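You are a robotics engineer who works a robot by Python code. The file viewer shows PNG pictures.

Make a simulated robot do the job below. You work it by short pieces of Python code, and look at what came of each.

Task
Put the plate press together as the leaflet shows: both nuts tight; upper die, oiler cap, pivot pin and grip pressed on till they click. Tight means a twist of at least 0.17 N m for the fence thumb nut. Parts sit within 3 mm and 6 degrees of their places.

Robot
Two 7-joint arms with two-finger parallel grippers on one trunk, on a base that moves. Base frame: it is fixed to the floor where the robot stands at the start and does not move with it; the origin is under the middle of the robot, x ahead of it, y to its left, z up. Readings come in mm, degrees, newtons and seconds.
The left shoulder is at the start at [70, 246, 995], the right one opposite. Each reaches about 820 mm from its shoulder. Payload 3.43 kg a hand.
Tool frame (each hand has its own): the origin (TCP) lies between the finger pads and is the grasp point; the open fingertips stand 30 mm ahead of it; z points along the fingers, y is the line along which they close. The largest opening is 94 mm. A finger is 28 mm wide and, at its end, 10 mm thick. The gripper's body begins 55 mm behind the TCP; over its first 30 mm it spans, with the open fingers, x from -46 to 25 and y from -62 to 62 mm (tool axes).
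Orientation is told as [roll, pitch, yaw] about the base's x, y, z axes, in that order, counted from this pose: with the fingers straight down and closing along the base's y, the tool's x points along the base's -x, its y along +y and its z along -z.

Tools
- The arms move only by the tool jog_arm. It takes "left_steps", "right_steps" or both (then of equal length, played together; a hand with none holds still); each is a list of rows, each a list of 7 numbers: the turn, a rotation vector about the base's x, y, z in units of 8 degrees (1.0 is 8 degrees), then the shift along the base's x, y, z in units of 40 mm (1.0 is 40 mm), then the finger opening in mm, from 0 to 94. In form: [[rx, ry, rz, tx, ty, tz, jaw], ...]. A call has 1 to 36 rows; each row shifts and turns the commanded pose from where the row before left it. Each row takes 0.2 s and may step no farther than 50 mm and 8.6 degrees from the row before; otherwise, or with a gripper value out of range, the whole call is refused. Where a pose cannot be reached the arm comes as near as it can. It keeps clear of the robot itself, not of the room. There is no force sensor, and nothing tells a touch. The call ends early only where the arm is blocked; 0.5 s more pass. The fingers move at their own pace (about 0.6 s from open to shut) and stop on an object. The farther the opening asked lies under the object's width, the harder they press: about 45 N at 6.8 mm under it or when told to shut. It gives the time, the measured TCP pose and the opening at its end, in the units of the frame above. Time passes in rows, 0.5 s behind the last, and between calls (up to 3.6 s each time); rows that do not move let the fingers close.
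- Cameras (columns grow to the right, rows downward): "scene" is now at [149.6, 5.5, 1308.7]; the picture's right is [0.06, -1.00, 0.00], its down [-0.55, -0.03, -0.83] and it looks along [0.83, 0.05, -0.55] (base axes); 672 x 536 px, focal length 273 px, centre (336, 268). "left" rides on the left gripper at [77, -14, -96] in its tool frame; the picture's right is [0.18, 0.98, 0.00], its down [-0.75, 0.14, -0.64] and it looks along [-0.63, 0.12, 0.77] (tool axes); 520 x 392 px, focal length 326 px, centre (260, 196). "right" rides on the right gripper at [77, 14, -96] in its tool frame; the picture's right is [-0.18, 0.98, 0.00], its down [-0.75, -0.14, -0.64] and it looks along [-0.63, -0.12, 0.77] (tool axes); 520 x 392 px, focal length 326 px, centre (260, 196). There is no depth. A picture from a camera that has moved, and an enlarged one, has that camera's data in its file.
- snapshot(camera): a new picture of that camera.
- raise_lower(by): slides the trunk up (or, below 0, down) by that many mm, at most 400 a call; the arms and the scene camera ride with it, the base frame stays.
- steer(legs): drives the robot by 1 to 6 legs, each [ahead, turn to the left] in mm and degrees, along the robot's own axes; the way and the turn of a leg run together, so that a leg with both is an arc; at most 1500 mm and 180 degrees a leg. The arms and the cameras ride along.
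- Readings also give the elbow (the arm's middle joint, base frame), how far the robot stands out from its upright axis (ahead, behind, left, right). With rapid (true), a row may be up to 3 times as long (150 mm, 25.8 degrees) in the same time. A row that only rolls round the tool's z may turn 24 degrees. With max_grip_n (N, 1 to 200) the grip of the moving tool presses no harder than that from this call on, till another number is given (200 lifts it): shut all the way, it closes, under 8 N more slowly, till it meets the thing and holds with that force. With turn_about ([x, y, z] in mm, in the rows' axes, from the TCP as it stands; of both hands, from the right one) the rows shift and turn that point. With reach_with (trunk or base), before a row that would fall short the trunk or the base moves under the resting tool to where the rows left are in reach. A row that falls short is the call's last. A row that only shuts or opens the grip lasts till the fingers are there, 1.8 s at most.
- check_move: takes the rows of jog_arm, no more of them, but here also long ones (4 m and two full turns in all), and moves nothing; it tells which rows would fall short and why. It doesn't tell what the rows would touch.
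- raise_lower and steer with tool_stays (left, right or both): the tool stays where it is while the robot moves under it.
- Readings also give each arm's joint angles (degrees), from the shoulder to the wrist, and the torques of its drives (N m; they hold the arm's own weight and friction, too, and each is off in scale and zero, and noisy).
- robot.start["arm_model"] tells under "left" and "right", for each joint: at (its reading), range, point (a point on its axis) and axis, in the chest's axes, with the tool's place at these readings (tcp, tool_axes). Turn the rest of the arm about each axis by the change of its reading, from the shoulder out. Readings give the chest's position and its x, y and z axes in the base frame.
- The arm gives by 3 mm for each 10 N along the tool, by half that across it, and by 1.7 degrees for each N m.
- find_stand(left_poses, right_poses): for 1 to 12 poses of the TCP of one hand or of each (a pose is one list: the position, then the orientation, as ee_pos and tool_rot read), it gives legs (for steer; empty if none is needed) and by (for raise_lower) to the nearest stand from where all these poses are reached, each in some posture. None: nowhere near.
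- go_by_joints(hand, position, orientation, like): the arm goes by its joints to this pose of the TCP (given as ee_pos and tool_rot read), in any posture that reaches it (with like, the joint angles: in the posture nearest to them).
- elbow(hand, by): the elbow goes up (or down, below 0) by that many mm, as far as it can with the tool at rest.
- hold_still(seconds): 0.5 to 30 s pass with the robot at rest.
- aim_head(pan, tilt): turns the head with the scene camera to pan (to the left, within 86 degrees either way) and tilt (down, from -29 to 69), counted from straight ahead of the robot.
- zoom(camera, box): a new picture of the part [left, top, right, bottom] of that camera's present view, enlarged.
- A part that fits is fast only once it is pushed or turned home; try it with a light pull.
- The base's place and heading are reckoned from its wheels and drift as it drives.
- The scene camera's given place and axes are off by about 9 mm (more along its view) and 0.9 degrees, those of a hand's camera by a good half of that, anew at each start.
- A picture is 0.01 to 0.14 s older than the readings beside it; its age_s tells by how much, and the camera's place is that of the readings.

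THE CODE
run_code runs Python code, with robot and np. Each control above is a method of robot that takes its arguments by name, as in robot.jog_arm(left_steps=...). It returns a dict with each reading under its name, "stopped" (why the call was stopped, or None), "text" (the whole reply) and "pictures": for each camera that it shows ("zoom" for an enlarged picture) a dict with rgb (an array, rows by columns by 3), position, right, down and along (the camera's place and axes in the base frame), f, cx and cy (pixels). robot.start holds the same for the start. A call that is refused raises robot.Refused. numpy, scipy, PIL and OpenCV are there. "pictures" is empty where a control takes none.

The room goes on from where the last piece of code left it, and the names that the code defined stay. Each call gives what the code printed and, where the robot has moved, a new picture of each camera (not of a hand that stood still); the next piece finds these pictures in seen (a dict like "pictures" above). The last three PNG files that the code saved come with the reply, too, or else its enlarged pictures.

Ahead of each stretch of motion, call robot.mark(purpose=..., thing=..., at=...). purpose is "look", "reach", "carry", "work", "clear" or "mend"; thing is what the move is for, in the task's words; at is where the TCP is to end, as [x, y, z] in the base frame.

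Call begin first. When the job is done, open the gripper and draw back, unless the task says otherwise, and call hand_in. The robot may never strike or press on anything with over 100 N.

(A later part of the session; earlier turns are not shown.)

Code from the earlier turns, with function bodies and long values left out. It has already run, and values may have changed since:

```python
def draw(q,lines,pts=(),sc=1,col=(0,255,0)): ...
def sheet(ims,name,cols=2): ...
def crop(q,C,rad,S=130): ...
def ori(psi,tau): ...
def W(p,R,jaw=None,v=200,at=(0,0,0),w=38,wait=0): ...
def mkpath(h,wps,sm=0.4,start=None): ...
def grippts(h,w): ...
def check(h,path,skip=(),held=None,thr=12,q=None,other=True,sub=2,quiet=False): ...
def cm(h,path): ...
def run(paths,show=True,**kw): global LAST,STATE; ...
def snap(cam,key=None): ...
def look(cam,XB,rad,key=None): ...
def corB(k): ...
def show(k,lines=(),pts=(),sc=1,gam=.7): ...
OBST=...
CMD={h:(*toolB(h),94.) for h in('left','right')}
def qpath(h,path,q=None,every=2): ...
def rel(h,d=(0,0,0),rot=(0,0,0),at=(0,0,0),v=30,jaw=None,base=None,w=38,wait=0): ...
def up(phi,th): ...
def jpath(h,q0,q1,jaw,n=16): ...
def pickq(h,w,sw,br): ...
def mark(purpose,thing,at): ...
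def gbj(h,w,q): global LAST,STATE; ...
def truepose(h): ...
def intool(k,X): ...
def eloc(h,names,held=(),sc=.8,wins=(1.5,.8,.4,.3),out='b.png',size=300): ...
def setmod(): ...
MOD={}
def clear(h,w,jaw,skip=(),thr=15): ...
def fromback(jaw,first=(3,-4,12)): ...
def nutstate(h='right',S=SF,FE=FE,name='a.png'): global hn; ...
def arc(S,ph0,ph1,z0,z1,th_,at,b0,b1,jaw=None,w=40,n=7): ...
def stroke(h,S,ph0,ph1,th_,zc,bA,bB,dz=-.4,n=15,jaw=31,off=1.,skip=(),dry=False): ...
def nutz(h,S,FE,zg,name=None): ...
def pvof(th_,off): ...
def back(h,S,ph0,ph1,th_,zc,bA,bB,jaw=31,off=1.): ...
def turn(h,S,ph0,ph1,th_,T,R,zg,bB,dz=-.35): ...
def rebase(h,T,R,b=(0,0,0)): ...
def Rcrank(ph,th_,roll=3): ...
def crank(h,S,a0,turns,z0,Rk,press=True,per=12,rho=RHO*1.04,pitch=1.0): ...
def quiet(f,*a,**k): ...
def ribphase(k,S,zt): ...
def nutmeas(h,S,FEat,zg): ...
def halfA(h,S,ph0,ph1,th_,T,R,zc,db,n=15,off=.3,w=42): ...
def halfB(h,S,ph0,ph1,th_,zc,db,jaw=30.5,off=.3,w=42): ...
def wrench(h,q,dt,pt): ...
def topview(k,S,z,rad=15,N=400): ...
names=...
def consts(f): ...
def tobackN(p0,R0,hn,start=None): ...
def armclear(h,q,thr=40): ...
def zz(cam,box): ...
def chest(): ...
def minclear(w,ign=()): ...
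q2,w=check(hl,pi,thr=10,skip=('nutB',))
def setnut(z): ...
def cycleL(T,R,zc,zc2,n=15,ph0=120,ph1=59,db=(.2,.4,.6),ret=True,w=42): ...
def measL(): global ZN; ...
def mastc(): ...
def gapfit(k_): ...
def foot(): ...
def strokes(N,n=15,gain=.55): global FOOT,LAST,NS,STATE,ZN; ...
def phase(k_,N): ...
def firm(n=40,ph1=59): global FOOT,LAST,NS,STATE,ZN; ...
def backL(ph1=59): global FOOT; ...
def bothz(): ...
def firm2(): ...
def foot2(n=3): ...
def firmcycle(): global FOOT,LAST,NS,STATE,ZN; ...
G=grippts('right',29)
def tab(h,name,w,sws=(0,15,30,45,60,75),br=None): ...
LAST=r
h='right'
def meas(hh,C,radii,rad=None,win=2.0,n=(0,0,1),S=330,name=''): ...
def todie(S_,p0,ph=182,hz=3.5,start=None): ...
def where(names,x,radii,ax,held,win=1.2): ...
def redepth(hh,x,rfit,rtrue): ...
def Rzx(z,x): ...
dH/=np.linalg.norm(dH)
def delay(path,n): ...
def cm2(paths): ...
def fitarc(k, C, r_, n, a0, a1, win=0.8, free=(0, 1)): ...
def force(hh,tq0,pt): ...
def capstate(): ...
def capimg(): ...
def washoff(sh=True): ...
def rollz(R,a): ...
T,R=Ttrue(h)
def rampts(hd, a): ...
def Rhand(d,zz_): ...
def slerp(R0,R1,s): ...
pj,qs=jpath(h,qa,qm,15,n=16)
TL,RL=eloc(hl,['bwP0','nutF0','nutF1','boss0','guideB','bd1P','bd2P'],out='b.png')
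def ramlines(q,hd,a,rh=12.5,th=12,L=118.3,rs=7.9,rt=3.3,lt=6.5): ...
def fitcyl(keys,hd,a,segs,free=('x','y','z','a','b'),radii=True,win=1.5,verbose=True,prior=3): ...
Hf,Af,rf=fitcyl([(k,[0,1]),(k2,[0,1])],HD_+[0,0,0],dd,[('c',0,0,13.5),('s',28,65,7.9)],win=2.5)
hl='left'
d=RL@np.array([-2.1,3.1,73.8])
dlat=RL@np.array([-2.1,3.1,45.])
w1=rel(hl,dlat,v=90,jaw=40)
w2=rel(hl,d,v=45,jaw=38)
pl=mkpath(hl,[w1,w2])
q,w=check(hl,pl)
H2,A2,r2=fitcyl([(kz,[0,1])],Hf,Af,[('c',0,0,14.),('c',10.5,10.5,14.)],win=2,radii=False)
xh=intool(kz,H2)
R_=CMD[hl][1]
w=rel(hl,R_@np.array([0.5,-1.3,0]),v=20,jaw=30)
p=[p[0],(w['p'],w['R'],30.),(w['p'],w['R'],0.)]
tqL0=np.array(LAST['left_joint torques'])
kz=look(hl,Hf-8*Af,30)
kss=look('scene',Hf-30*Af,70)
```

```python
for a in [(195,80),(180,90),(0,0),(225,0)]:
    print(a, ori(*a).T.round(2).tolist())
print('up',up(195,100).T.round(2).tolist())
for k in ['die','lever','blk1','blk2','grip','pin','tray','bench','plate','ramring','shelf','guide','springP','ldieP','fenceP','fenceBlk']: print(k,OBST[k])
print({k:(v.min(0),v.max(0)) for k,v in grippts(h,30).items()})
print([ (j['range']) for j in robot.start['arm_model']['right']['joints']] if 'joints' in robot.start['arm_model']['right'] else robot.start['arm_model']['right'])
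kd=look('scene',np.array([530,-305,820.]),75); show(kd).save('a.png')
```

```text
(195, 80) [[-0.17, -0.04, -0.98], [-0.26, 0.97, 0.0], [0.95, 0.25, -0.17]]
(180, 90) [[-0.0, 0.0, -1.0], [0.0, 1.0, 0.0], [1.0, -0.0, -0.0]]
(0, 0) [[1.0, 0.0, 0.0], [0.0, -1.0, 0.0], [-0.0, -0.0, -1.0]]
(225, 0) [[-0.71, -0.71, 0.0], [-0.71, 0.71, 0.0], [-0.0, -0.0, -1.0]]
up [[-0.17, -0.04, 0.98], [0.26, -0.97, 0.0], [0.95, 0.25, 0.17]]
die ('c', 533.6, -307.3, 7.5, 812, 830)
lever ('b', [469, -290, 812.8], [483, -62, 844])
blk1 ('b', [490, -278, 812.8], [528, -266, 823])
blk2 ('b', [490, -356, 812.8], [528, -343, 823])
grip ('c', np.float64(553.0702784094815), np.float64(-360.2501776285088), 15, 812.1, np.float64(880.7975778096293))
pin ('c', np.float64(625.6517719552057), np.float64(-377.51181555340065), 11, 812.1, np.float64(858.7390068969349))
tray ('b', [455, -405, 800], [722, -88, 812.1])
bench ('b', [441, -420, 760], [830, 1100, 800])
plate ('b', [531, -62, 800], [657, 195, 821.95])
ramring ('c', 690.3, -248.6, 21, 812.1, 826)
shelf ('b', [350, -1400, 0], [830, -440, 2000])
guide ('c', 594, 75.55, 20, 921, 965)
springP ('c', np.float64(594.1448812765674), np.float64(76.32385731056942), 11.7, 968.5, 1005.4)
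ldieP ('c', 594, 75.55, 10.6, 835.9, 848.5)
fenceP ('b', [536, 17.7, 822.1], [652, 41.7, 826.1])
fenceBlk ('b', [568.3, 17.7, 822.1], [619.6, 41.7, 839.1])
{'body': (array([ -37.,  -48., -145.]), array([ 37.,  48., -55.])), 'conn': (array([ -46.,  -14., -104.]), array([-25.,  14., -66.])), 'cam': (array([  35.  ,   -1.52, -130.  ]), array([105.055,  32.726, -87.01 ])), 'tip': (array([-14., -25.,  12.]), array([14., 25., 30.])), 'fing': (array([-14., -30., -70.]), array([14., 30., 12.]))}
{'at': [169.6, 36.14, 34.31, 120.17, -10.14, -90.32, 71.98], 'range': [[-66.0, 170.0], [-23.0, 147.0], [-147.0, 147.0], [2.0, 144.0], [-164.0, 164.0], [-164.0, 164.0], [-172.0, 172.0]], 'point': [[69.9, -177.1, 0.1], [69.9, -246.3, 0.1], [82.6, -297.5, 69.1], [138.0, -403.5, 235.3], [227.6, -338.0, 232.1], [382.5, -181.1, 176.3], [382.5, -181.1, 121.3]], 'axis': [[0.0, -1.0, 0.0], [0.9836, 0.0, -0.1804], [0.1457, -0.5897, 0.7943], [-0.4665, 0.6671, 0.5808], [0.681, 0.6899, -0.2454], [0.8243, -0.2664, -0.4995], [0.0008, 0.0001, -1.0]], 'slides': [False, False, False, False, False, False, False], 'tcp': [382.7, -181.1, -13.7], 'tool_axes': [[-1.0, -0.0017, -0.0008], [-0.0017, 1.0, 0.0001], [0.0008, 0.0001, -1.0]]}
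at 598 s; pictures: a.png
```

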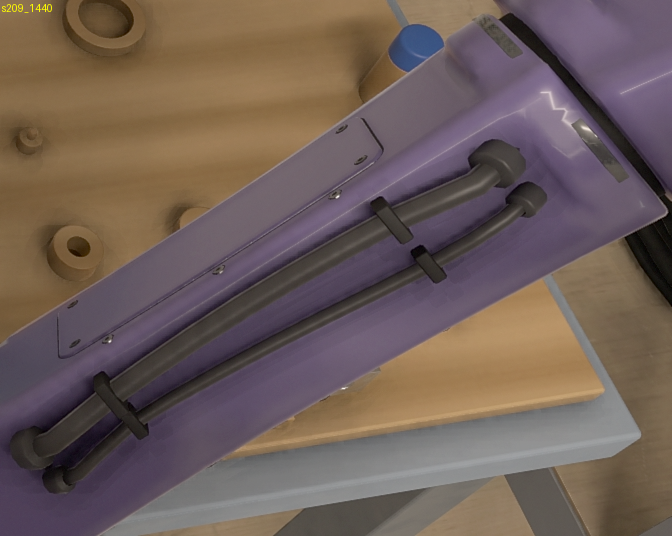

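```python
DIE=np.array([533.6,-307.5,821.])
def pickW(phi,tau,zd=21,zb=813.8,jaw=24,back=0,upz=0):
    R=ori(phi,tau); # lowest fingertip corner (14,0,30) at zb
    p=np.array([*DIE[:2],0.]); 
    # tool axis passes the die axis at tool z=zd
    p=p-R@np.array([0,0,zd]); p[2]=zb-(R@np.array([14,0,30]))[2]
    return W(p-back*R[:,2]+[0,0,upz],R,jaw)
for phi in (190,195,200):
  for tau in (75,80):
    w=pickW(phi,tau); print(phi,tau,w['p'].round(1),clear(h,w,24,skip=('die',)))
for dch in (0,-100,-200,-300):
    DCH=dch; print('DCH',dch)
    w=pickW(196,80); tab(h,'pick',w,(0,15,30,45,60,75,90))
    for phi in (180,200,220):
        R=up(phi,100); w=W(np.array([594,75.5,878])-21*R[:,2],R,14); tab(h,'ins%d'%phi,w,(0,15,30,45,60,75,90))
DCH=0
```

```text
190 75 [ 513.6 -311.   835.1] [(-0.6, ('fing', 'lever')), (1.7, ('tip', 'tray')), (3.2, ('fing', 'blk2'))]
190 80 [ 513.2 -311.1  832.8] [(-0.6, ('fing', 'lever')), (0.9, ('fing', 'blk2')), (1.7, ('tip', 'tray'))]
195 75 [ 514.  -312.8  835.1] [(1.6, ('fing', 'blk2')), (1.7, ('tip', 'tray')), (3.0, ('fing', 'lever'))]
195 80 [ 513.6 -312.9  832.8] [(-1.0, ('fing', 'blk2')), (1.7, ('tip', 'tray')), (3.0, ('fing', 'lever'))]
200 75 [ 514.5 -314.4  835.1] [(0.1, ('fing', 'blk2')), (1.7, ('tip', 'tray')), (2.5, ('tip', 'bd2H'))]
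200 80 [ 514.2 -314.6  832.8] [(-1.6, ('fing', 'blk2')), (1.7, ('tip', 'tray')), (2.3, ('tip', 'bd2H'))]
DCH 0
pick 0:82 62 6 90 133 -96 -154 | 0:82 62 6 90 -105 96 -32 | 15:74 73 24 90 117 -84 -160 | 15:74 73 24 90 -111 84 -29 | 30:33 81 73 90 101 -72 -164 | 30:33 81 73 90 -118 72 -24 | 45:153 102 -36 90 84 -60 -165 | 45:153 102 -36 90 -127 60 -17 | 60:138 113 -12 90 65 -50 -161 | 60:138 113 -12 90 -140 50 -7 | 75:135 124 0 90 43 -42 -152 | 75:135 124 0 90 -158 42 5 | 90:136 135 8 90 17 -38 -137
ins180 30:77 -17 12 89 -100 -153 52 | 30:77 -17 12 89 -50 153 101 | 45:74 -7 21 89 -113 -157 44 | 45:74 -7 21 89 -69 157 88 | 60:69 2 31 89 -133 -152 29 | 60:69 2 31 89 -81 152 81 | 75:62 11 42 89 -156 -143 12 | 75:62 11 42 89 -88 143 79 | 90:53 19 54 89 -94 131 80
ins200 15:79 -13 5 93 -126 -148 51 | 15:79 -13 5 93 -67 148 110 | 30:77 -2 14 93 -145 -142 36 | 30:77 -2 14 93 -77 142 104 | 45:74 8 24 93 -84 133 101 | 60:68 18 34 93 -90 122 101 | 75:59 27 47 93 155 -109 -7 | 75:59 27 47 93 -95 109 101 | 90:48 34 63 93 139 -97 -17 | 90:48 34 63 93 -100 97 103
ins220 0:81 -8 -1 91 -155 -140 48 | 0:81 -8 -1 91 -84 140 120 | 15:80 2 8 91 -90 129 119 | 30:77 13 18 91 -95 117 120 | 45:72 24 29 91 145 -104 7 | 45:72 24 29 91 -100 104 122 | 60:65 33 43 91 129 -91 0 | 60:65 33 43 91 -105 91 124 | 75:53 40 59 91 113 -79 -6 | 75:53 40 59 91 -111 79 128 | 90:39 44 79 91 97 -67 -10 | 90:39 44 79 91 -118 66 133
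DCH -100
pick 0:109 33 -11 110 -79 99 -33 | 15:112 46 -5 110 148 -87 -164 | 15:112 46 -5 110 -82 87 -35 | 30:112 59 1 110 -85 75 -37 | 45:108 72 12 110 -87 62 -38 | 60:73 83 55 110 114 -48 167 | 60:73 83 55 110 -90 48 -38 | 75:160 101 -25 110 103 -35 160 | 75:160 101 -25 110 -94 35 -37 | 90:148 113 -6 110 90 -22 157 | 90:148 113 -6 110 -100 22 -33
ins180 45:87 -11 33 81 -132 -123 7 | 45:87 -11 33 81 -38 123 101 | 60:81 -3 43 81 -146 -123 -1 | 60:81 -3 43 81 -51 123 92 | 75:73 3 54 81 -62 119 85 | 90:64 8 66 81 -71 113 81
ins200 30:94 -9 23 89 -152 -112 14 | 30:94 -9 23 89 -45 112 121 | 45:89 0 33 89 -55 108 113 | 60:82 8 43 89 -63 102 107 | 75:73 16 55 89 -70 94 103 | 90:63 21 68 89 153 -85 -30 | 90:63 21 68 89 -75 85 99
ins220 15:98 -9 13 89 -60 105 140 | 30:94 0 22 89 -68 98 135 | 45:89 10 33 89 158 -89 4 | 45:89 10 33 89 -74 89 131 | 60:82 19 45 89 145 -79 -5 | 60:82 19 45 89 -79 79 129 | 75:72 26 58 89 132 -68 -14 | 75:72 26 58 89 -85 68 127 | 90:60 30 74 89 120 -57 -22 | 90:60 30 74 89 -90 57 127
DCH -200
pick 0:125 9 -6 113 -50 82 -18 | 15:125 22 0 113 -53 75 -27 | 30:124 36 7 113 -54 67 -35 | 45:120 49 17 113 156 -59 167 | 45:120 49 17 113 -54 59 -44 | 60:111 61 32 113 153 -50 152 | 60:111 61 32 113 -52 50 -54 | 75:87 70 61 113 152 -41 135 | 75:87 70 61 113 -48 41 -65 | 90:46 71 107 113 156 -33 115 | 90:46 71 107 113 -40 33 -81
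ins180 60:84 -17 52 51 -153 -91 -27 | 60:84 -17 52 51 -28 91 97 | 75:78 -14 64 51 -40 90 92 | 90:71 -11 76 51 -51 88 87
ins200 30:100 -17 31 66 -157 -79 -5 | 30:100 -17 31 66 -22 79 129 | 45:94 -10 42 66 -32 78 121 | 60:88 -4 53 66 -40 75 114 | 75:80 0 65 66 -48 72 107 | 90:72 2 77 66 -56 66 101
ins220 15:104 -17 18 68 -41 73 158 | 30:100 -9 29 68 -48 69 151 | 45:95 -1 41 68 159 -63 0 | 45:95 -1 41 68 -55 63 145 | 60:88 4 53 68 148 -57 -9 | 60:88 4 53 68 -61 57 140 | 75:80 8 66 68 138 -50 -18 | 75:80 8 66 68 -67 50 135 | 90:72 11 79 68 128 -42 -26 | 90:72 11 79 68 -73 42 131
DCH -300
pick 0:133 -2 2 98 -28 53 -5 | 15:131 9 11 98 -28 50 -19 | 30:128 21 21 98 -26 47 -33 | 45:122 31 32 98 -23 44 -49 | 60:112 41 47 98 -20 42 -65 | 75:98 47 66 98 -15 40 -83 | 90:80 50 89 98 -10 39 -101
ins180 
ins200 
ins220
at 598 s; pictures: none, as the robot has not moved
```

```python
RT=(0,0,133.)
pL,RLc,_=CMD[hl]; tip0=pL+RLc@np.array(RT); print('tip0',tip0)
Rv=ori(225,0)
wl=[W(tip0+35*dH,RLc,0,v=110,at=RT),
    W([556,112,1012],slerp(RLc,Rv,.55),0,v=130,at=RT),
    W([593.2,77.0,1019],Rv,0,v=70,at=RT)]
pl=mkpath(hl,wl)
held=rampts(np.array([0,0,14.]),np.array([0,0,-1.]))
q,w=check(hl,pl,held=held,other=False,thr=25); print(minclear(w))
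pR,Rr,_=CMD[h]
wait=pickW(195,78,zb=815.5,back=65,upz=110)
print(wait['p'])
wr=[W(pR,Rr,34,wait=0),W(pR-55*Rr[:,2]+[0,0,-8],Rr,34,v=130),
    W([478,-110,925],slerp(Rr,wait['R'],.5),30,v=220),
    W(wait['p'],wait['R'],26,v=200)]
pr=mkpath(h,wr[1:],start=(pR,Rr,34.))
print(len(pr),len(pl))
q,w=check(h,pr,other=False,thr=25); qpath(h,pr)
```

```text
tip0 [531.733 107.503 938.102]
left 15 rows; ik err 0.2 q [147. -22.  32.  75.  21. -77. 104.] elbow [ 340.  267. 1454.] | close: []
(99, None)
[ 452.346 -329.272  958.946]
24 16
right 23 rows; ik err 0.2 q [ 149.   63.  -56.  117. -115.   93.  -32.] elbow [ 271. -372. 1334.] | close: [((17.9, 9), ('elbow', 'shelf'))]
2 [504.  94. 959.] [ 57. -79.  35.] [ 90.  45.  34. 129. -77.  65.  78.] [ 415. -289. 1225.] 0
4 [484.  55. 957.] [ 59. -77.  41.] [ 94.  52.  27. 133. -82.  63.  74.] [ 386. -320. 1235.] 0
6 [483.  17. 950.] [ 69. -72.  53.] [101.  58.  19. 135. -82.  58.  62.] [ 361. -341. 1251.] 0
8 [481. -22. 942.] [ 88. -63.  63.] [109.  64.   9. 136. -83.  55.  49.] [ 332. -360. 1263.] 0
10 [480. -60. 935.] [120. -21.  68.] [118.  68.  -2. 136. -85.  53.  37.] [ 307. -372. 1272.] 0
12 [478. -99. 927.] [154.  50.  64.] [127.  69. -14. 134. -87.  56.  24.] [ 295. -375. 1284.] 0
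14 [ 474. -142.  930.] [173.  62.  54.] [135.  65. -26. 134. -92.  63.  13.] [ 296. -371. 1307.] 0
16 [ 469. -190.  937.] [184.  67.  41.] [140.  62. -36. 132. -97.  72.   2.] [ 297. -365. 1327.] 0
18 [ 463. -235.  944.] [190.  70.  28.] [ 143.   60.  -44.  129. -103.   79.   -9.] [ 292. -364. 1337.] 0
20 [ 458. -283.  952.] [193.  74.  14.] [ 146.   61.  -50.  124. -109.   87.  -21.] [ 283. -367. 1338.] 0
22 [ 453. -323.  958.] [195.  77.   2.] [ 148.   63.  -55.  118. -114.   93.  -31.] [ 273. -371. 1335.] 0
at 598 s; pictures: none, as the robot has not moved
```

```python
wr=[W(pR-62*Rr[:,2]+[0,0,-6],Rr,34,v=110)]
pr=[(pR,Rr,0.),(pR,Rr,34.),(pR,Rr,34.)]+mkpath(h,wr,start=(pR,Rr,34.))[1:]
q1,w=check(h,pr,other=False,thr=25)
pl2=delay(pl,2)
t=cm2({h:pr,hl:pl2})
tab(h,'wait',wait,(0,15,30,45),br=1)
q2=pickq(h,wait,15,1); print(q2)
pj,qs=jpath(h,q1,q2,34)
q,w=check(h,pj,other=False,thr=30,q=q1,qs=qs)
print([p[0].round().tolist() for p in pj[::2]])
# distance between ram and right fingers while both move
G=np.vstack(list(grippts(h,34).values()))
for i in range(0,len(pl2)):
    a_=pl2[i];b_=pr[min(i,len(pr)-1)]
    X=held@a_[1].T+a_[0];Y=G@b_[1].T+b_[0]
    GL=np.vstack(list(grippts(hl,28).values()))@a_[1].T+a_[0]
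    print(i,np.linalg.norm(X[:,None]-Y[None],axis=2).min().round(1),np.linalg.norm(GL[:,None]-Y[None],axis=2).min().round(1),end=' | ')
```

```text
right 7 rows; ik err 0.1 q [ 92.  51.  29. 134. -83.  65.  78.] elbow [ 390. -317. 1230.] | close: []
17 every row is in reach
wait 0:148 62 -55 117 -115 93 -32 | 15:-1 111 103 117 -118 78 -26 | 30:36 111 74 117 -124 63 -18 | 45:65 117 54 117 -133 50 -8
Traceback (most recent call last):
  File "code236", line 7, in <module>
    q2=pickq(h,wait,15,1); print(q2)
  File "code48", line 9, in pickq
    return [q for s,q,m in ikall(h,w['p'],w['R'],[sw]) if q[5]*br>0 and abs(q[2])<100][0]
           ~~~~~~~~~~~~~~~~~~~~~~~~~~~~~~~~~~~~~~~~~~~~~~~~~~~~~~~~~~~~~~~~~~~~~~~~~~~^^^
IndexError: list index out of range
at 598 s; pictures: scene
```

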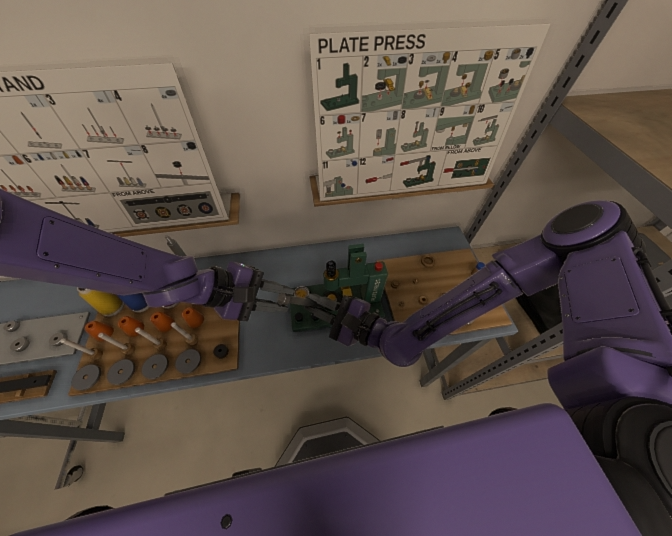

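```python
for dch in (0,-60,-120,-200):
    DCH=np.array([0,0,dch]); print('DCH',dch)
    w=pickW(195,78,zb=815.5); tab(h,'pick',w,(-30,-15,0,15,30),br=1)
    w=pickW(195,78,zb=815.5,back=30,upz=30); tab(h,'pre',w,(-30,-15,0,15,30),br=1)
    for phi in (190,200,210):
        R=up(phi,102); w=W(np.array([594,75.5,878])-21*R[:,2],R,14); tab(h,'ins%d'%phi,w,(15,30,45,60,75,90),br=1)
    tab(hl,'left',W([594,75.5,1030],Rv),(0,15,30,45,60),br=-1)
DCH=np.zeros(3)
```

```text
DCH 0
pick -30:83 39 -13 92 -93 119 -36 | -15:85 50 -5 92 -98 107 -34 | 0:86 62 3 92 -103 94 -32 | 15:80 73 18 92 -108 81 -29 | 30:41 82 66 92 -115 69 -25
pre -30:91 43 -20 101 -101 123 -41 | -15:97 55 -16 101 -104 108 -37 | 0:104 67 -13 101 -108 94 -34 | 15:115 79 -15 101 -113 80 -29 | 30:60 92 48 101 -119 67 -24
ins190 30:76 -10 12 90 -69 154 97 | 45:73 0 22 90 -80 149 91 | 60:67 10 32 90 -88 139 89 | 75:60 18 44 90 -93 128 90 | 90:51 25 57 90 -98 115 91
ins200 15:78 -13 4 91 -70 151 107 | 30:76 -2 14 91 -80 145 102 | 45:72 8 24 91 -87 135 100 | 60:67 18 35 91 -92 123 100 | 75:58 26 48 91 -97 111 101 | 90:47 33 63 91 -102 98 103
ins210 15:78 -5 6 91 -82 143 111 | 30:76 5 16 91 -89 132 109 | 45:72 16 26 91 -94 120 110 | 60:65 26 38 91 -99 108 111 | 75:56 33 53 91 -104 95 114 | 90:43 39 70 91 -109 82 117
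left 30:123 -12 44 77 -18 -66 119 | 45:115 -6 54 77 -31 -74 129 | 60:106 -1 65 77 -42 -83 137
DCH -60
pick -30:97 37 -24 104 -96 123 -37 | -15:103 48 -20 104 -99 108 -35 | 0:111 60 -18 104 -103 94 -33 | 15:121 72 -20 104 -107 80 -29 | 30:156 83 -46 104 -112 67 -25
pre -30:106 40 -32 112 -104 125 -41 | -15:116 51 -32 112 -106 109 -37 | 0:130 62 -36 112 -108 94 -33 | 15:153 72 -51 112 -111 79 -28 | 30:21 103 89 112 -117 65 -22
ins190 45:83 2 24 103 -85 155 83 | 60:77 13 33 103 -89 143 82 | 75:69 23 44 103 -93 130 83 | 90:58 31 57 103 -96 116 84
ins200 15:90 -13 8 105 -74 156 102 | 30:87 0 16 105 -83 149 96 | 45:83 11 24 105 -88 137 95 | 60:76 22 34 105 -91 125 95 | 75:67 31 46 105 -95 111 95 | 90:54 38 62 105 -98 97 97
ins210 15:90 -4 8 105 -85 146 106 | 30:87 7 16 105 -89 134 106 | 45:83 19 25 105 -93 121 106 | 60:75 30 36 105 -96 107 107 | 75:65 39 51 105 -99 93 109 | 90:50 45 69 105 -103 79 111
left 15:136 -17 38 77 1 -69 110 | 30:129 -10 47 77 -13 -74 121 | 45:121 -4 58 77 -25 -81 130 | 60:112 0 68 77 -36 -90 139
DCH -120
pick -30:110 33 -34 114 -99 124 -36 | -15:119 44 -33 114 -101 109 -33 | 0:131 55 -35 114 -103 94 -31 | 15:148 65 -44 114 -106 79 -27
pre -30:118 34 -43 121 -107 126 -38 | -15:131 44 -45 121 -107 109 -34 | 0:146 53 -51 121 -108 93 -29 | 30:18 114 95 121 -115 63 -18
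ins190 45:93 5 26 115 -84 156 79 | 60:86 16 34 115 -88 144 78 | 75:77 27 45 115 -91 130 77 | 90:65 35 58 115 -93 116 78
ins200 15:102 -11 12 116 -73 156 101 | 30:98 1 18 116 -81 148 95 | 45:93 13 25 116 -85 137 92 | 60:86 25 34 116 -88 124 91 | 75:76 35 46 116 -90 110 91 | 90:62 43 62 116 -93 96 92
ins210 15:102 -3 10 116 -83 145 106 | 30:98 9 17 116 -87 133 105 | 45:93 22 25 116 -89 119 104 | 60:86 34 35 116 -91 105 105 | 75:74 44 49 116 -94 91 105 | 90:57 51 68 116 -96 77 107
left 15:140 -15 40 74 6 -78 112 | 30:133 -8 50 74 -7 -82 122 | 45:125 -3 61 74 -19 -89 132 | 60:116 0 72 74 -29 -98 141
DCH -200
pick -30:124 24 -46 125 -102 124 -31 | -15:136 34 -46 125 -102 108 -27 | 0:150 43 -50 125 -103 92 -24 | 30:9 121 109 125 -108 61 -16
pre -30:132 23 -55 130 -111 126 -31 | -15:145 31 -56 130 -109 108 -25 | 0:160 39 -61 130 -109 92 -20 | 30:18 130 100 130 -115 60 -9
ins190 15:119 -15 21 128 -47 149 109 | 30:114 -2 25 128 -64 153 92 | 45:107 10 30 128 -75 150 81 | 60:99 21 38 128 -80 140 76 | 75:88 32 47 128 -83 128 73 | 90:73 40 61 128 -85 115 72
ins200 15:118 -8 17 129 -63 146 108 | 30:114 5 21 129 -72 141 99 | 45:108 18 27 129 -77 131 94 | 60:99 30 35 129 -80 120 90 | 75:88 41 46 129 -82 107 88 | 90:71 49 63 129 -83 94 86
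ins210 15:118 0 13 129 -75 137 113 | 30:114 13 18 129 -79 126 109 | 45:109 26 24 129 -81 114 106 | 60:101 38 33 129 -83 101 104 | 75:88 49 47 129 -84 87 102 | 90:67 57 68 129 -84 73 101
left 15:145 -14 43 67 13 -92 116 | 30:138 -8 53 67 0 -96 125 | 45:130 -3 65 67 -10 -102 135 | 60:122 0 77 67 -19 -110 144
at 598 s; pictures: none, as the robot has not moved
```

```python
pre=pickW(195,78,zb=815.5,back=22,upz=36,jaw=26); print(pre['p'])
wr=[W(pR-58*Rr[:,2]+[0,0,-14],Rr,34,v=110),
    W([486,-90,905],slerp(Rr,pre['R'],.42),30,v=220),
    W([490,-250,893],slerp(Rr,pre['R'],.85),28,v=220),
    W(pre['p'],pre['R'],26,v=120)]
pr=[(pR,Rr,0.),(pR,Rr,34.),(pR,Rr,34.)]+mkpath(h,wr,start=(pR,Rr,34.))[1:]
q1,w=check(h,pr,other=False,thr=25); qpath(h,pr)
t=cm2({h:pr,hl:pl2})
G=np.vstack(list(grippts(h,34).values()))
for i in range(0,len(pl2)):
    a_=pl2[i];b_=pr[min(i,len(pr)-1)]
    X=held@a_[1].T+a_[0];Y=G@b_[1].T+b_[0]
    GL=np.vstack(list(grippts(hl,28).values()))@a_[1].T+a_[0]
    print(i,np.linalg.norm(X[:,None]-Y[None],axis=2).min().round(1),np.linalg.norm(GL[:,None]-Y[None],axis=2).min().round(1),end=' | ')
```

```text
[ 492.973 -318.386  876.005]
right 26 rows; ik err 0.2 q [ 130.   84.  -25.  102. -114.   74.  -27.] elbow [ 232. -394. 1240.] | close: [((17.4, 13), ('elbow', 'shelf')), ((18.0, 26), ('fing', 'lever')), ((20.6, 26), ('tip', 'lever')), ((21.4, 26), ('tip', 'grip'))]
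2 [520. 112. 958.] [ 57. -79.  35.] [ 90.  40.  37. 126. -73.  65.  79.] [ 428. -272. 1223.] 0
4 [507.  96. 957.] [ 57. -79.  35.] [ 90.  44.  35. 128. -76.  65.  78.] [ 417. -286. 1223.] 0
6 [485.  62. 952.] [ 58. -78.  38.] [ 91.  51.  28. 132. -83.  64.  76.] [ 392. -314. 1228.] 0
8 [484.  23. 940.] [ 66. -74.  50.] [ 97.  56.  21. 132. -84.  60.  67.] [ 371. -334. 1241.] 0
10 [485. -16. 928.] [ 81. -67.  60.] [102.  61.  14. 132. -85.  57.  56.] [ 348. -350. 1251.] 0
12 [485. -56. 916.] [110. -42.  67.] [108.  66.   7. 131. -87.  55.  43.] [ 324. -364. 1258.] 0
14 [486. -95. 905.] [144.  37.  66.] [114.  70.  -1. 129. -89.  54.  31.] [ 303. -374. 1262.] 0
16 [ 487. -134.  902.] [168.  60.  58.] [122.  72. -11. 128. -91.  56.  19.] [ 288. -379. 1270.] 0
18 [ 488. -174.  899.] [181.  66.  46.] [127.  71. -19. 125. -95.  62.   6.] [ 283. -380. 1277.] 0
20 [ 489. -213.  896.] [188.  69.  33.] [130.  72. -24. 121. -98.  67.  -6.] [ 277. -382. 1278.] 0
22 [ 490. -252.  892.] [192.  72.  20.] [ 131.   74.  -27.  116. -103.   72.  -16.] [ 267. -386. 1271.] 0
24 [ 492. -297.  881.] [194.  76.   6.] [ 130.   80.  -26.  107. -110.   74.  -24.] [ 246. -392. 1252.] 0
26 [ 493. -318.  876.] [195.  78.   0.] [ 130.   84.  -25.  102. -114.   74.  -27.] [ 232. -394. 1240.] 0
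26 every row is in reach
0 7.6 61.3 | 1 7.6 61.3 | 2 7.6 61.3 | 3 8.4 70.4 | 4 8.9 94.0 | 5 27.4 117.2 | 6 47.7 135.8 | 7 64.9 153.5 | 8 85.8 173.7 | 9 106.7 192.4 | 10 123.4 206.3 | 11 140.4 219.7 | 12 157.7 233.0 | 13 173.3 244.3 | 14 190.2 256.2 | 15 206.2 266.9 | 16 220.5 275.1 | 17 237.5 286.3 |
at 598 s; pictures: scene
```

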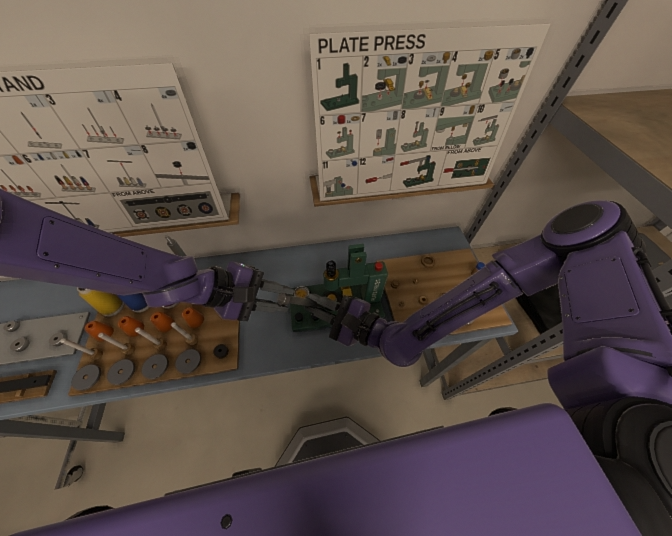

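```python
wr=[W(pR-62*Rr[:,2]+[0,0,-10],Rr,30,v=110)]
pr=[(pR,Rr,0.),(pR,Rr,34.),(pR,Rr,34.)]+mkpath(h,wr,start=(pR,Rr,34.))[1:]
pr=pr+[(pr[-1][0],pr[-1][1],26.)]
q1,w=check(h,pr,other=False,thr=25)
pre=pickW(195,78,zb=815.5,back=26,upz=42,jaw=26); print(pre['p'])
for sw in (-15,-5):
    q2=pickq(h,pre,sw,1); print(q2.round())
    pj,qs=jpath(h,q1,q2,26)
    q,w=check(h,pj,other=False,thr=40,q=q1,qs=qs)
    print([p[0].round().tolist() for p in pj[::2]])
```

```text
right 8 rows; ik err 0.1 q [ 91.  51.  29. 133. -83.  65.  79.] elbow [ 391. -315. 1227.] | close: []
[ 489.194 -319.399  882.837]
[ 101.   54.  -19.  103. -104.  109.  -38.]
right 16 rows; ik err 0.0 q [ 101.   54.  -19.  103. -104.  109.  -38.] elbow [ 362. -341. 1253.] | close: [((3.7, 11), ('fing', 'lever')), ((6.4, 9), ('body', 'lever')), ((21.7, 13), ('fing', 'blk1')), ((21.8, 11), ('body', 'tray')), ((22.0, 11), ('tip', 'ldieH')), ((22.1, 14), ('tip', 'blk1')), ((22.2, 15), ('tip', 'die')), ((24.0, 16), ('tip', 'grip')), ((24.6, 16), ('tip', 'lever')), ((24.8, 6), ('tip', 'column')), ((25.4, 13), ('tip', 'bd1H')), ((26.0, 11), ('tip', 'tray')), ((26.9, 11), ('fing', 'tray')), ((28.2, 14), ('fing', 'die')), ((30.8, 9), ('tip', 'w1H')), ((31.8, 16), ('fore', 'shelf')), ((32.9, 16), ('fing', 'grip')), ((33.7, 11), ('body', 'bench')), ((34.6, 10), ('fing', 'ldieH')), ((34.9, 7), ('tip', 'plate')), ((36.3, 4), ('tip', 'beam')), ((37.6, 15), ('tip', 'bd2H')), ((37.7, 13), ('fing', 'bd1H')), ((38.1, 11), ('tip', 'bench')), ((38.4, 6), ('fing', 'column')), ((38.5, 15), ('elbow', 'shelf')), ((39.0, 11), ('fing', 'bench')), ((39.0, 12), ('body', 'blk1'))]
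[[480.0, 66.0, 960.0], [494.0, 23.0, 932.0], [504.0, -23.0, 909.0], [509.0, -72.0, 892.0], [511.0, -122.0, 879.0], [510.0, -173.0, 872.0], [505.0, -223.0, 871.0], [498.0, -272.0, 874.0], [489.0, -319.0, 883.0]]
[ 106.   62.  -18.  103. -106.   99.  -35.]
right 16 rows; ik err 0.0 q [ 106.   62.  -18.  103. -106.   99.  -35.] elbow [ 329. -362. 1257.] | close: [((4.0, 10), ('body', 'lever')), ((14.7, 12), ('fing', 'lever')), ((17.1, 6), ('tip', 'column')), ((19.0, 16), ('elbow', 'shelf')), ((24.0, 16), ('tip', 'grip')), ((24.8, 16), ('tip', 'lever')), ((25.2, 11), ('tip', 'ldieH')), ((25.5, 15), ('tip', 'die')), ((27.1, 13), ('tip', 'bd1H')), ((28.7, 13), ('fing', 'blk1')), ((29.1, 14), ('tip', 'blk1')), ((29.3, 14), ('fing', 'die')), ((29.9, 4), ('tip', 'beam')), ((30.3, 11), ('body', 'tray')), ((30.9, 6), ('fing', 'column')), ((32.9, 16), ('fing', 'grip')), ((33.3, 9), ('tip', 'w1H')), ((33.6, 10), ('fing', 'ldieH')), ((35.4, 12), ('body', 'blk1')), ((35.7, 11), ('tip', 'tray')), ((35.8, 12), ('fing', 'bd1H')), ((36.4, 11), ('fing', 'tray')), ((38.2, 15), ('tip', 'bd2H'))]
[[480.0, 66.0, 960.0], [498.0, 21.0, 936.0], [511.0, -26.0, 916.0], [518.0, -76.0, 900.0], [521.0, -127.0, 889.0], [520.0, -177.0, 882.0], [513.0, -226.0, 879.0], [503.0, -274.0, 879.0], [489.0, -319.0, 883.0]]
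at 598 s; pictures: none, as the robot has not moved
```

```python
pre=pickW(195,78,zb=815.5,back=22,upz=78,jaw=26); print(pre['p'])
for sw in (-20,-12):
    q2=pickq(h,pre,sw,1); print(q2.round())
    pj,qs=jpath(h,q1,q2,26)
    q,w=check(h,pj,other=False,thr=35,q=q1,qs=qs)
    print([p[0].round().tolist() for p in pj[::2]])
    pd=mkpath(h,[pickW(195,78,zb=815.5,jaw=24)],start=(pre['p'],pre['R'],26.)); qpath(h,pd,q=q2,every=1)
```

```text
[ 492.973 -318.386  918.005]
[ 109.   47.  -28.  110. -104.  114.  -38.]
right 16 rows; ik err 0.0 q [ 109.   47.  -28.  110. -104.  114.  -38.] elbow [ 382. -322. 1283.] | close: [((16.5, 9), ('fing', 'lever')), ((20.9, 9), ('body', 'lever')), ((27.2, 8), ('tip', 'lever')), ((29.7, 16), ('tip', 'grip')), ((32.2, 16), ('wrist', 'shelf')), ((32.9, 6), ('tip', 'column'))]
[[480.0, 66.0, 960.0], [490.0, 25.0, 934.0], [496.0, -19.0, 913.0], [501.0, -67.0, 898.0], [503.0, -117.0, 889.0], [504.0, -168.0, 887.0], [502.0, -219.0, 891.0], [498.0, -269.0, 902.0], [493.0, -318.0, 918.0]]
1 [ 495. -318.  911.] [195.  78.   0.] [ 107.   48.  -27.  108. -103.  114.  -38.] [ 381. -323. 1277.] 0
2 [ 499. -317.  892.] [195.  78.   0.] [ 102.   49.  -22.  105. -102.  112.  -38.] [ 381. -326. 1260.] 0
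3 [ 507. -315.  861.] [195.  78.   0.] [  93.   50.  -13.   98. -100.  110.  -36.] [ 380. -326. 1230.] 0
4 [ 512. -313.  842.] [195.  78.   0.] [ 88.  50.  -9.  94. -98. 110. -36.] [ 381. -323. 1212.] 0
5 [ 514. -313.  835.] [195.  78.   0.] [ 86.  49.  -7.  93. -97. 109. -35.] [ 381. -321. 1205.] 0
[ 114.   54.  -28.  110. -105.  106.  -36.]
right 16 rows; ik err 0.0 q [ 114.   54.  -28.  110. -105.  106.  -36.] elbow [ 356. -342. 1290.] | close: [((18.9, 10), ('body', 'lever')), ((25.6, 6), ('tip', 'column')), ((26.7, 9), ('fing', 'lever')), ((29.6, 16), ('tip', 'grip')), ((31.7, 16), ('fore', 'shelf'))]
[[480.0, 66.0, 960.0], [493.0, 24.0, 936.0], [502.0, -22.0, 918.0], [509.0, -70.0, 905.0], [512.0, -120.0, 897.0], [512.0, -171.0, 895.0], [509.0, -221.0, 898.0], [502.0, -271.0, 906.0], [493.0, -318.0, 918.0]]
1 [ 495. -318.  911.] [195.  78.   0.] [ 112.   54.  -26.  108. -104.  106.  -36.] [ 355. -343. 1283.] 0
2 [ 499. -317.  892.] [195.  78.   0.] [ 107.   56.  -20.  105. -104.  104.  -36.] [ 352. -347. 1266.] 0
3 [ 507. -315.  861.] [195.  78.   0.] [  96.   58.   -9.   98. -102.  101.  -35.] [ 349. -349. 1235.] 0
4 [ 512. -313.  842.] [195.  78.   0.] [  89.   58.   -3.   94. -101.  101.  -34.] [ 352. -346. 1216.] 0
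5 [ 514. -313.  835.] [195.  78.   0.] [  86.   57.   -1.   93. -101.  101.  -34.] [ 353. -344. 1209.] 0
at 598 s; pictures: none, as the robot has not moved
```

```python
mark('carry','ram',[593.2,77,1152])
run({h:pr,hl:pl2})
print(LAST['left_grip_width'],LAST['stopped'])
q2=pickq(h,pre,-12,1); q1=np.array(LAST['right_joint angles'])
pj,qs=jpath(h,q1,q2,26); q,w=check(h,pj,other=False,thr=25,q=q1,qs=qs)
if minclear(w)[0]>12 and LAST['stopped'] is None:
    mark('reach','upper die',pre['p']); gbj(h,pre,q2)
pL,RLc,_=CMD[hl]; H0=pL+RLc@np.array([1,0,14.]); A0=np.array([0,0,1.])
kz=look(hl,H0-60*A0,55); kss=look('scene',H0-75*A0,95)
show(kz,ramlines(corB(kz),H0,A0,14,10.5)).save('a.png'); show(kss,ramlines(corB(kss),H0,A0,14,10.5)).save('b.png')
```

```text
t 604.0 chest z 1248.3
right cmd [480.4  66.2 959.6] [ 56.6 -79.2  34.8] err cam [-1.1 -1.2 -1.1] ee [ 0.6 -0.6  0.4] [-0.1  0.1  0.1] grip 26.4 q [92, 51, 29, 133, -83, 65, 79] elbow [ 389. -317. 1230.]
left cmd [ 593.2   77.  1152. ] [225.   0.   0.] err cam [ 0.4 -1.2 -1. ] ee [-1.  -1.9 -1.2] [-0.4 -0.5  0.4] grip 27.2 q [134, -8, 52, 76, -9, -82, 124] elbow [ 390.  330. 1431.]
27.2 None
right 16 rows; ik err 0.0 q [ 114.   53.  -28.  110. -105.  106.  -36.] elbow [ 356. -342. 1290.] | close: [((19.0, 10), ('body', 'lever'))]
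t 606.6 None
right cmd [ 493.  -318.4  918. ] [195.  78.   0.] err cam [-0.7  0.2  0.2] ee [ 1.  -0.1 -1. ] [ 0.1 -0.   0.1] grip 26.4 q [114, 54, -29, 110, -105, 106, -36] elbow [ 355. -341. 1289.]
at 607 s; pictures: scene, right, left, a.png, b.png
```

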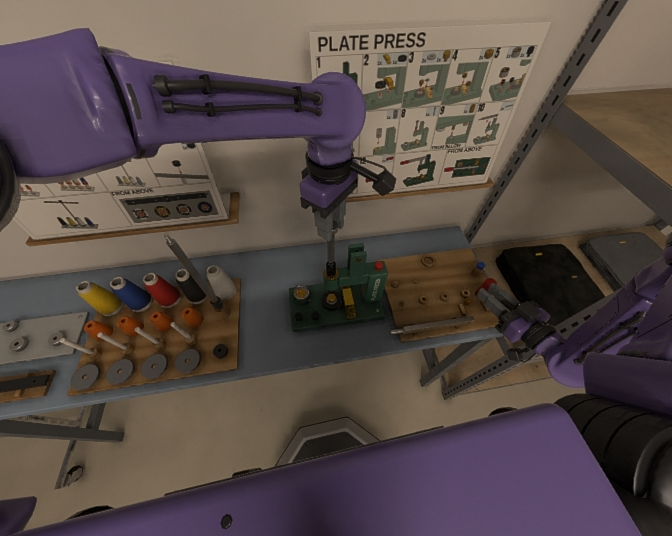

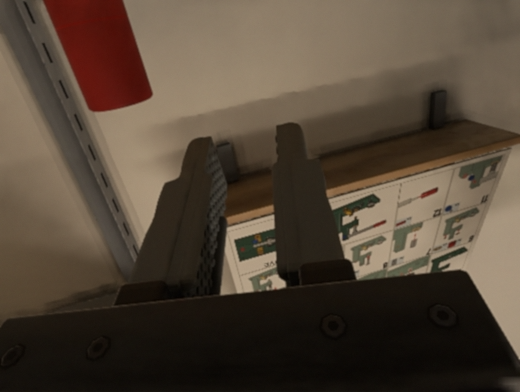

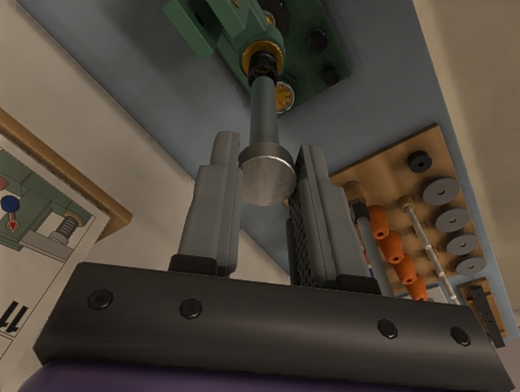

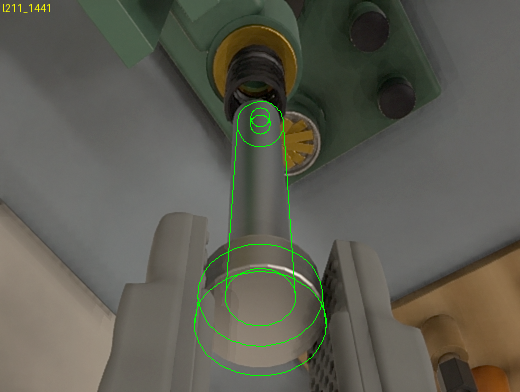

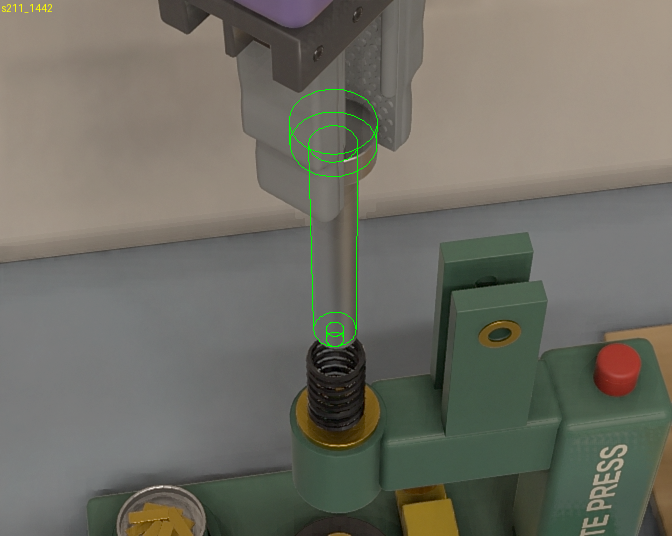

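```python
print({k:(np.round(v[0],1),v[1:]) for k,v in MOD.items() if k in('guide0','guide1','bwP0','bwP1','bd1P','bd2P','bush0','capP','guideB')})
hp=[rampts(H0-[0,0,3],A0)]
T,R=eloc(hl,['guide0','guide1','bwP0','bd1P','bd2P'],out='c.png')
print(T,R.round(4))
```

```text
Traceback (most recent call last):
  File "code242", line 1, in <module>
    print({k:(np.round(v[0],1),v[1:]) for k,v in MOD.items() if k in('guide0','guide1','bwP0','bwP1','bd1P','bd2P','bush0','capP','guideB')})
              ~~~~~~~~^^^^^^^^
numpy._core._exceptions._UFuncNoLoopError: ufunc 'multiply' did not contain a loop with signature matching types (dtype('<U1'), dtype('float64')) -> None
at 607 s; pictures: none, as the robot has not moved
```

```python
print({k:v for k,v in MOD.items() if k in('guide0','guide1','bwP0','bwP1','bd1P','bd2P','bush0','capP','guideB')})
T,R=eloc(hl,['guide0','guide1','bwP0','bd1P','bd2P'],out='c.png')
print(T,R.round(4))
```

```text
{'guide0': ('c', array([594.   ,  75.554, 964.995]), 8.35), 'guide1': ('c', array([594.   ,  75.554, 964.995]), 19.9), 'bush0': ('c', array([ 576.293,   17.752, 1032.85 ]), 7.96, (-1, 0, 0)), 'guideB': ('c', array([594.   ,  75.554, 920.995]), 19.98), 'bd1P': ('c', array([554.1 , 170.35, 846.8 ]), 10.8), 'bd2P': ('c', array([550.1 , 125.45, 846.8 ]), 10.8), 'capP': ('c', array([594. , -40.1, 976.5]), 8.9), 'bwP0': ('c', array([593.87,  75.86, 968.5 ]), 17.0), 'bwP1': ('c', array([593.87,  75.86, 968.5 ]), 8.56)}
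guide0 hidden
left eloc true-cmd [-1.07 -0.67 -0.87] [-0.35 -0.41  0.31] prior chi2 28.3 {'guide1': (43, 0.05), 'bwP0': (40, 0.05), 'bd1P': (58, 0.14), 'bd2P': (58, 0.14)}
[ 592.135   76.331 1151.131] [[-0.703 -0.711  0.007]
 [-0.711  0.703 -0.006]
 [-0.001 -0.009 -1.   ]]
at 607 s; pictures: c.png
```

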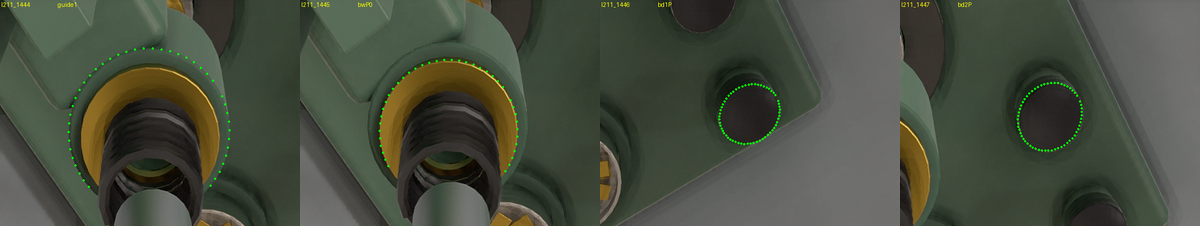

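```python
H0=T+R@np.array([1.,0,15.]);A0=-R[:,2]
kz1=look(hl,H0-5*A0,24); kz2=look(hl,H0-85*A0,28); ks1=look('scene',H0-75*A0,50)
Cw,rw,kw,imw=meas('scene',[593.87,75.86,968.5],[17.0],rad=28,win=1.5,name='washer by scene')
segs=[('c',0,0,13.8),('s',25,108,7.95),('s',45,108,7.95),('c',111,111,7.95)]
H1,A1,r1=fitcyl([(kz1,[0]),(kz2,[2]),(ks1,[2])],H0,A0,segs,win=2.)
print('tip',H1-118.3*A1,'in tool',intool(kz1,H1))
ims=[draw(crop(corB(k_),c_,r_,400),ramlines(corB(k_),H1,A1,r1[0],10.5,rs=r1[2])) for k_,c_,r_ in[(kz1,H1-5*A1,22),(kz2,H1-100*A1,22),(ks1,H1-100*A1,30)]]
sheet(ims+[imw],'a.png')
```

```text
washer by scene [594.78  75.14 968.5 ] [17.09] sc 5.5
fit [ 592.3    76.45 1135.89] [-0.003  0.011  1.   ] [13.79  7.95  7.89  7.95] med 0.86
tip [ 592.686   75.108 1017.598] in tool [-0.191  0.112 15.242]
at 607 s; pictures: a.png
```

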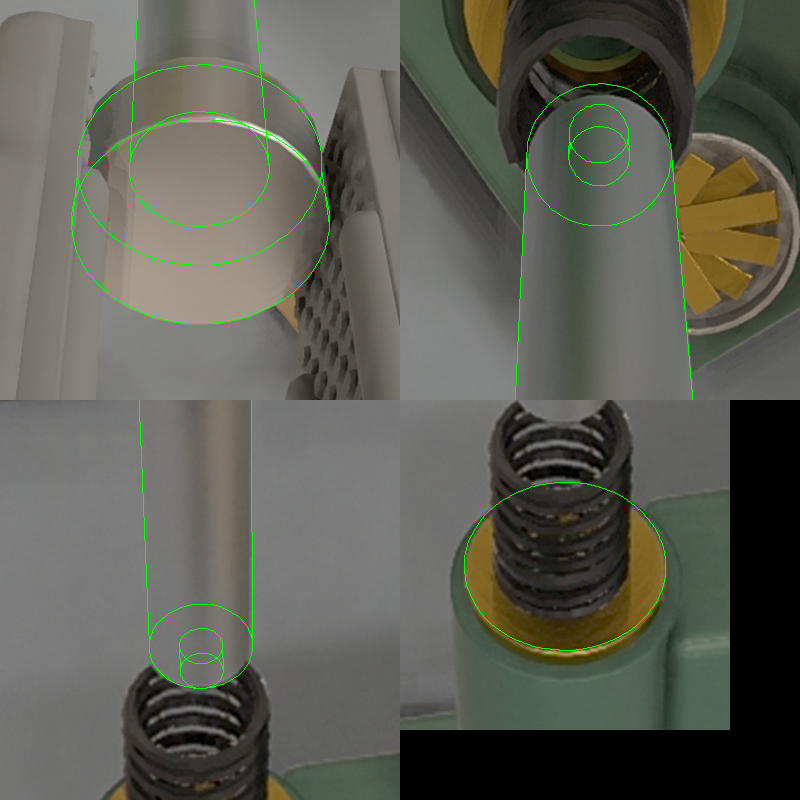

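```python
tipT=np.array([593.1,75.5,1017.6]);Aa=np.array([-.006,.008,1.]);Aa/=np.linalg.norm(Aa)
rv=np.degrees(np.cross(Aa,[0,0,1.])); print(rv)
RT=(0,0,133.5)
d=np.array([594.0,75.85,0])-tipT*[1,1,0]
w1=rel(hl,d+[0,0,-12],rot=rv,at=RT,v=25); w2=rel(hl,d+[0,0,-46],rot=rv,at=RT,v=35)
pl=mkpath(hl,[w1,w2]); t=cm(hl,pl)
mark('carry','ram',w2['p']-w2['R']@np.array(RT) if False else pl[-1][0])
tqL0=np.array(LAST['left_joint torques'])
run({hl:pl})
print(force(hl,tqL0,CMD[hl][0]))
T,R=eloc(hl,['guide1','bwP0','bd1P','bd2P'],out='c.png')
H0=T+R@np.array([-.2,0.1,15.2]);A0=-R[:,2]
kz1=look(hl,H0-5*A0,24); kz2=look(hl,H0-70*A0,36); ks1=look('scene',H0-75*A0,50)
Cw,rw,kw,imw=meas('scene',[593.87,75.86,968.5],[17.0],rad=28,win=1.5,name='washer by scene')
segs=[('c',0,0,13.8),('s',25,70,7.92),('s',45,70,7.92)]
H1,A1,r1=fitcyl([(kz1,[0]),(kz2,[2]),(ks1,[2])],H0,A0,segs,win=1.5)
print('tip',H1-118.3*A1,'in tool',intool(kz1,H1),'kin tip',T+R@np.array([-.7,0.3,133.5]))
ims=[draw(crop(corB(k_),c_,r_,400),ramlines(corB(k_),H1,A1,r1[0],12,rs=r1[2])) for k_,c_,r_ in[(kz2,H1-80*A1,28),(ks1,H1-95*A1,36)]]
sheet(ims,'a.png')
```

```text
[ 0.458  0.344 -0.   ]
Traceback (most recent call last):
  File "code245", line 6, in <module>
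    pl=mkpath(hl,[w1,w2]); t=cm(hl,pl)
                             ~~^^^^^^^
TypeError: 'numpy.ndarray' object is not callable
at 607 s; pictures: none, as the robot has not moved
```

```python
print(type(cm),type(cm2),type(mkpath),type(rel),type(run),type(check),type(hl), type(rv))
print(cm if not callable(cm) else 'fn')
```

```text
<class 'function'> <class 'function'> <class 'function'> <class 'function'> <class 'function'> <class 'function'> <class 'str'> <class 'numpy.ndarray'>
fn
at 607 s; pictures: none, as the robot has not moved
```

```python
import types,dis,traceback
try: cm(hl,pl)
except Exception: print(traceback.format_exc())
def names(co):
    s=set(co.co_names)
    for c in co.co_consts:
        if isinstance(c,types.CodeType): s|=names(c)
    return s
FN={n:f for n,f in globals().items() if isinstance(f,types.FunctionType) and f.__globals__ is globals()}
print([n for n,f in FN.items() if 'rv' in names(f.__code__)])
used=set().union(*[names(f.__code__) for f in FN.values()])
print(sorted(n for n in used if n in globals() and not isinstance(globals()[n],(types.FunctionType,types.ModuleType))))
print(sorted(FN))
```

```text
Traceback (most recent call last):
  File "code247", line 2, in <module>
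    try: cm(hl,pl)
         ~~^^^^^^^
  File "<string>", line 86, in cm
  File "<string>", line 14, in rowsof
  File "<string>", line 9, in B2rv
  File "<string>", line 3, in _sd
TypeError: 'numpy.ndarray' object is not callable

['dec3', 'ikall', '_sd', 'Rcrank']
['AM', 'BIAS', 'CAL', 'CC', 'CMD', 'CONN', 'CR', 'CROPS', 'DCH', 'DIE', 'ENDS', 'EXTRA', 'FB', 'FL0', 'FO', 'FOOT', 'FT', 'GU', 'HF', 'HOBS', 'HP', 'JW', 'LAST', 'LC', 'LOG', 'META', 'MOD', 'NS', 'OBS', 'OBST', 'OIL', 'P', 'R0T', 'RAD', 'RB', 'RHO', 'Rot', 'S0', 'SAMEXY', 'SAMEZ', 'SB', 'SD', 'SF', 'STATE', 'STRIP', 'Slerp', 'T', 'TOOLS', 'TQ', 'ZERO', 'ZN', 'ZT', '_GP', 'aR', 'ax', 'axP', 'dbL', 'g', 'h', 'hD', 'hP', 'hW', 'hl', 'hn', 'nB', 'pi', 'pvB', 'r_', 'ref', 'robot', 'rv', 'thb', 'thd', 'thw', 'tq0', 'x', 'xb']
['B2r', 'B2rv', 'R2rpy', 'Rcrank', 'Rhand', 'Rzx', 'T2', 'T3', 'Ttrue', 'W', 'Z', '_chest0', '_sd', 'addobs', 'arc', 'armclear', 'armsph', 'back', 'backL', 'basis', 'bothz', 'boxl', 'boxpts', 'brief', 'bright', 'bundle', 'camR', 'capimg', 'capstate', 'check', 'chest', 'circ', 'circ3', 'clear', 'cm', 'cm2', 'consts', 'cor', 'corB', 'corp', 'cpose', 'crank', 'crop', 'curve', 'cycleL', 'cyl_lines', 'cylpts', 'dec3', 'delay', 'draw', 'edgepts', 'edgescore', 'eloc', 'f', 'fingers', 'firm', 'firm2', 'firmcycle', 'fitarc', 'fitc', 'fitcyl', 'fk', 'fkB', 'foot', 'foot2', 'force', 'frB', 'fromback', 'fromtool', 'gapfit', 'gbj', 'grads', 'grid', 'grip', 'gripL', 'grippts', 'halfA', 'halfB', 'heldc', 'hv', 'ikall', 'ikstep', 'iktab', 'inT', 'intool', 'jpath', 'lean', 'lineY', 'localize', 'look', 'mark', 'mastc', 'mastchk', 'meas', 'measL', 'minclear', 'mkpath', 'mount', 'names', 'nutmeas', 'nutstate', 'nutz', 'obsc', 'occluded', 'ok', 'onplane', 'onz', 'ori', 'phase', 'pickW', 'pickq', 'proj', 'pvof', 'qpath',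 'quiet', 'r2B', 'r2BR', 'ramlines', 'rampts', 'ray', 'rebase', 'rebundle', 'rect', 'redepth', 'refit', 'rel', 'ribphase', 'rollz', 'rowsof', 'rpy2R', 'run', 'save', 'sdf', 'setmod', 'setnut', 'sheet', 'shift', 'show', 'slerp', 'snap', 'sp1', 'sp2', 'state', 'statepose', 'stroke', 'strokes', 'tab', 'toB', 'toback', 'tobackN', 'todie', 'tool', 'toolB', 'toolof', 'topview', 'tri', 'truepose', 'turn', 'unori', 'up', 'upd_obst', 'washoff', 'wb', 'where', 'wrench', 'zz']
at 607 s; pictures: none, as the robot has not moved
```

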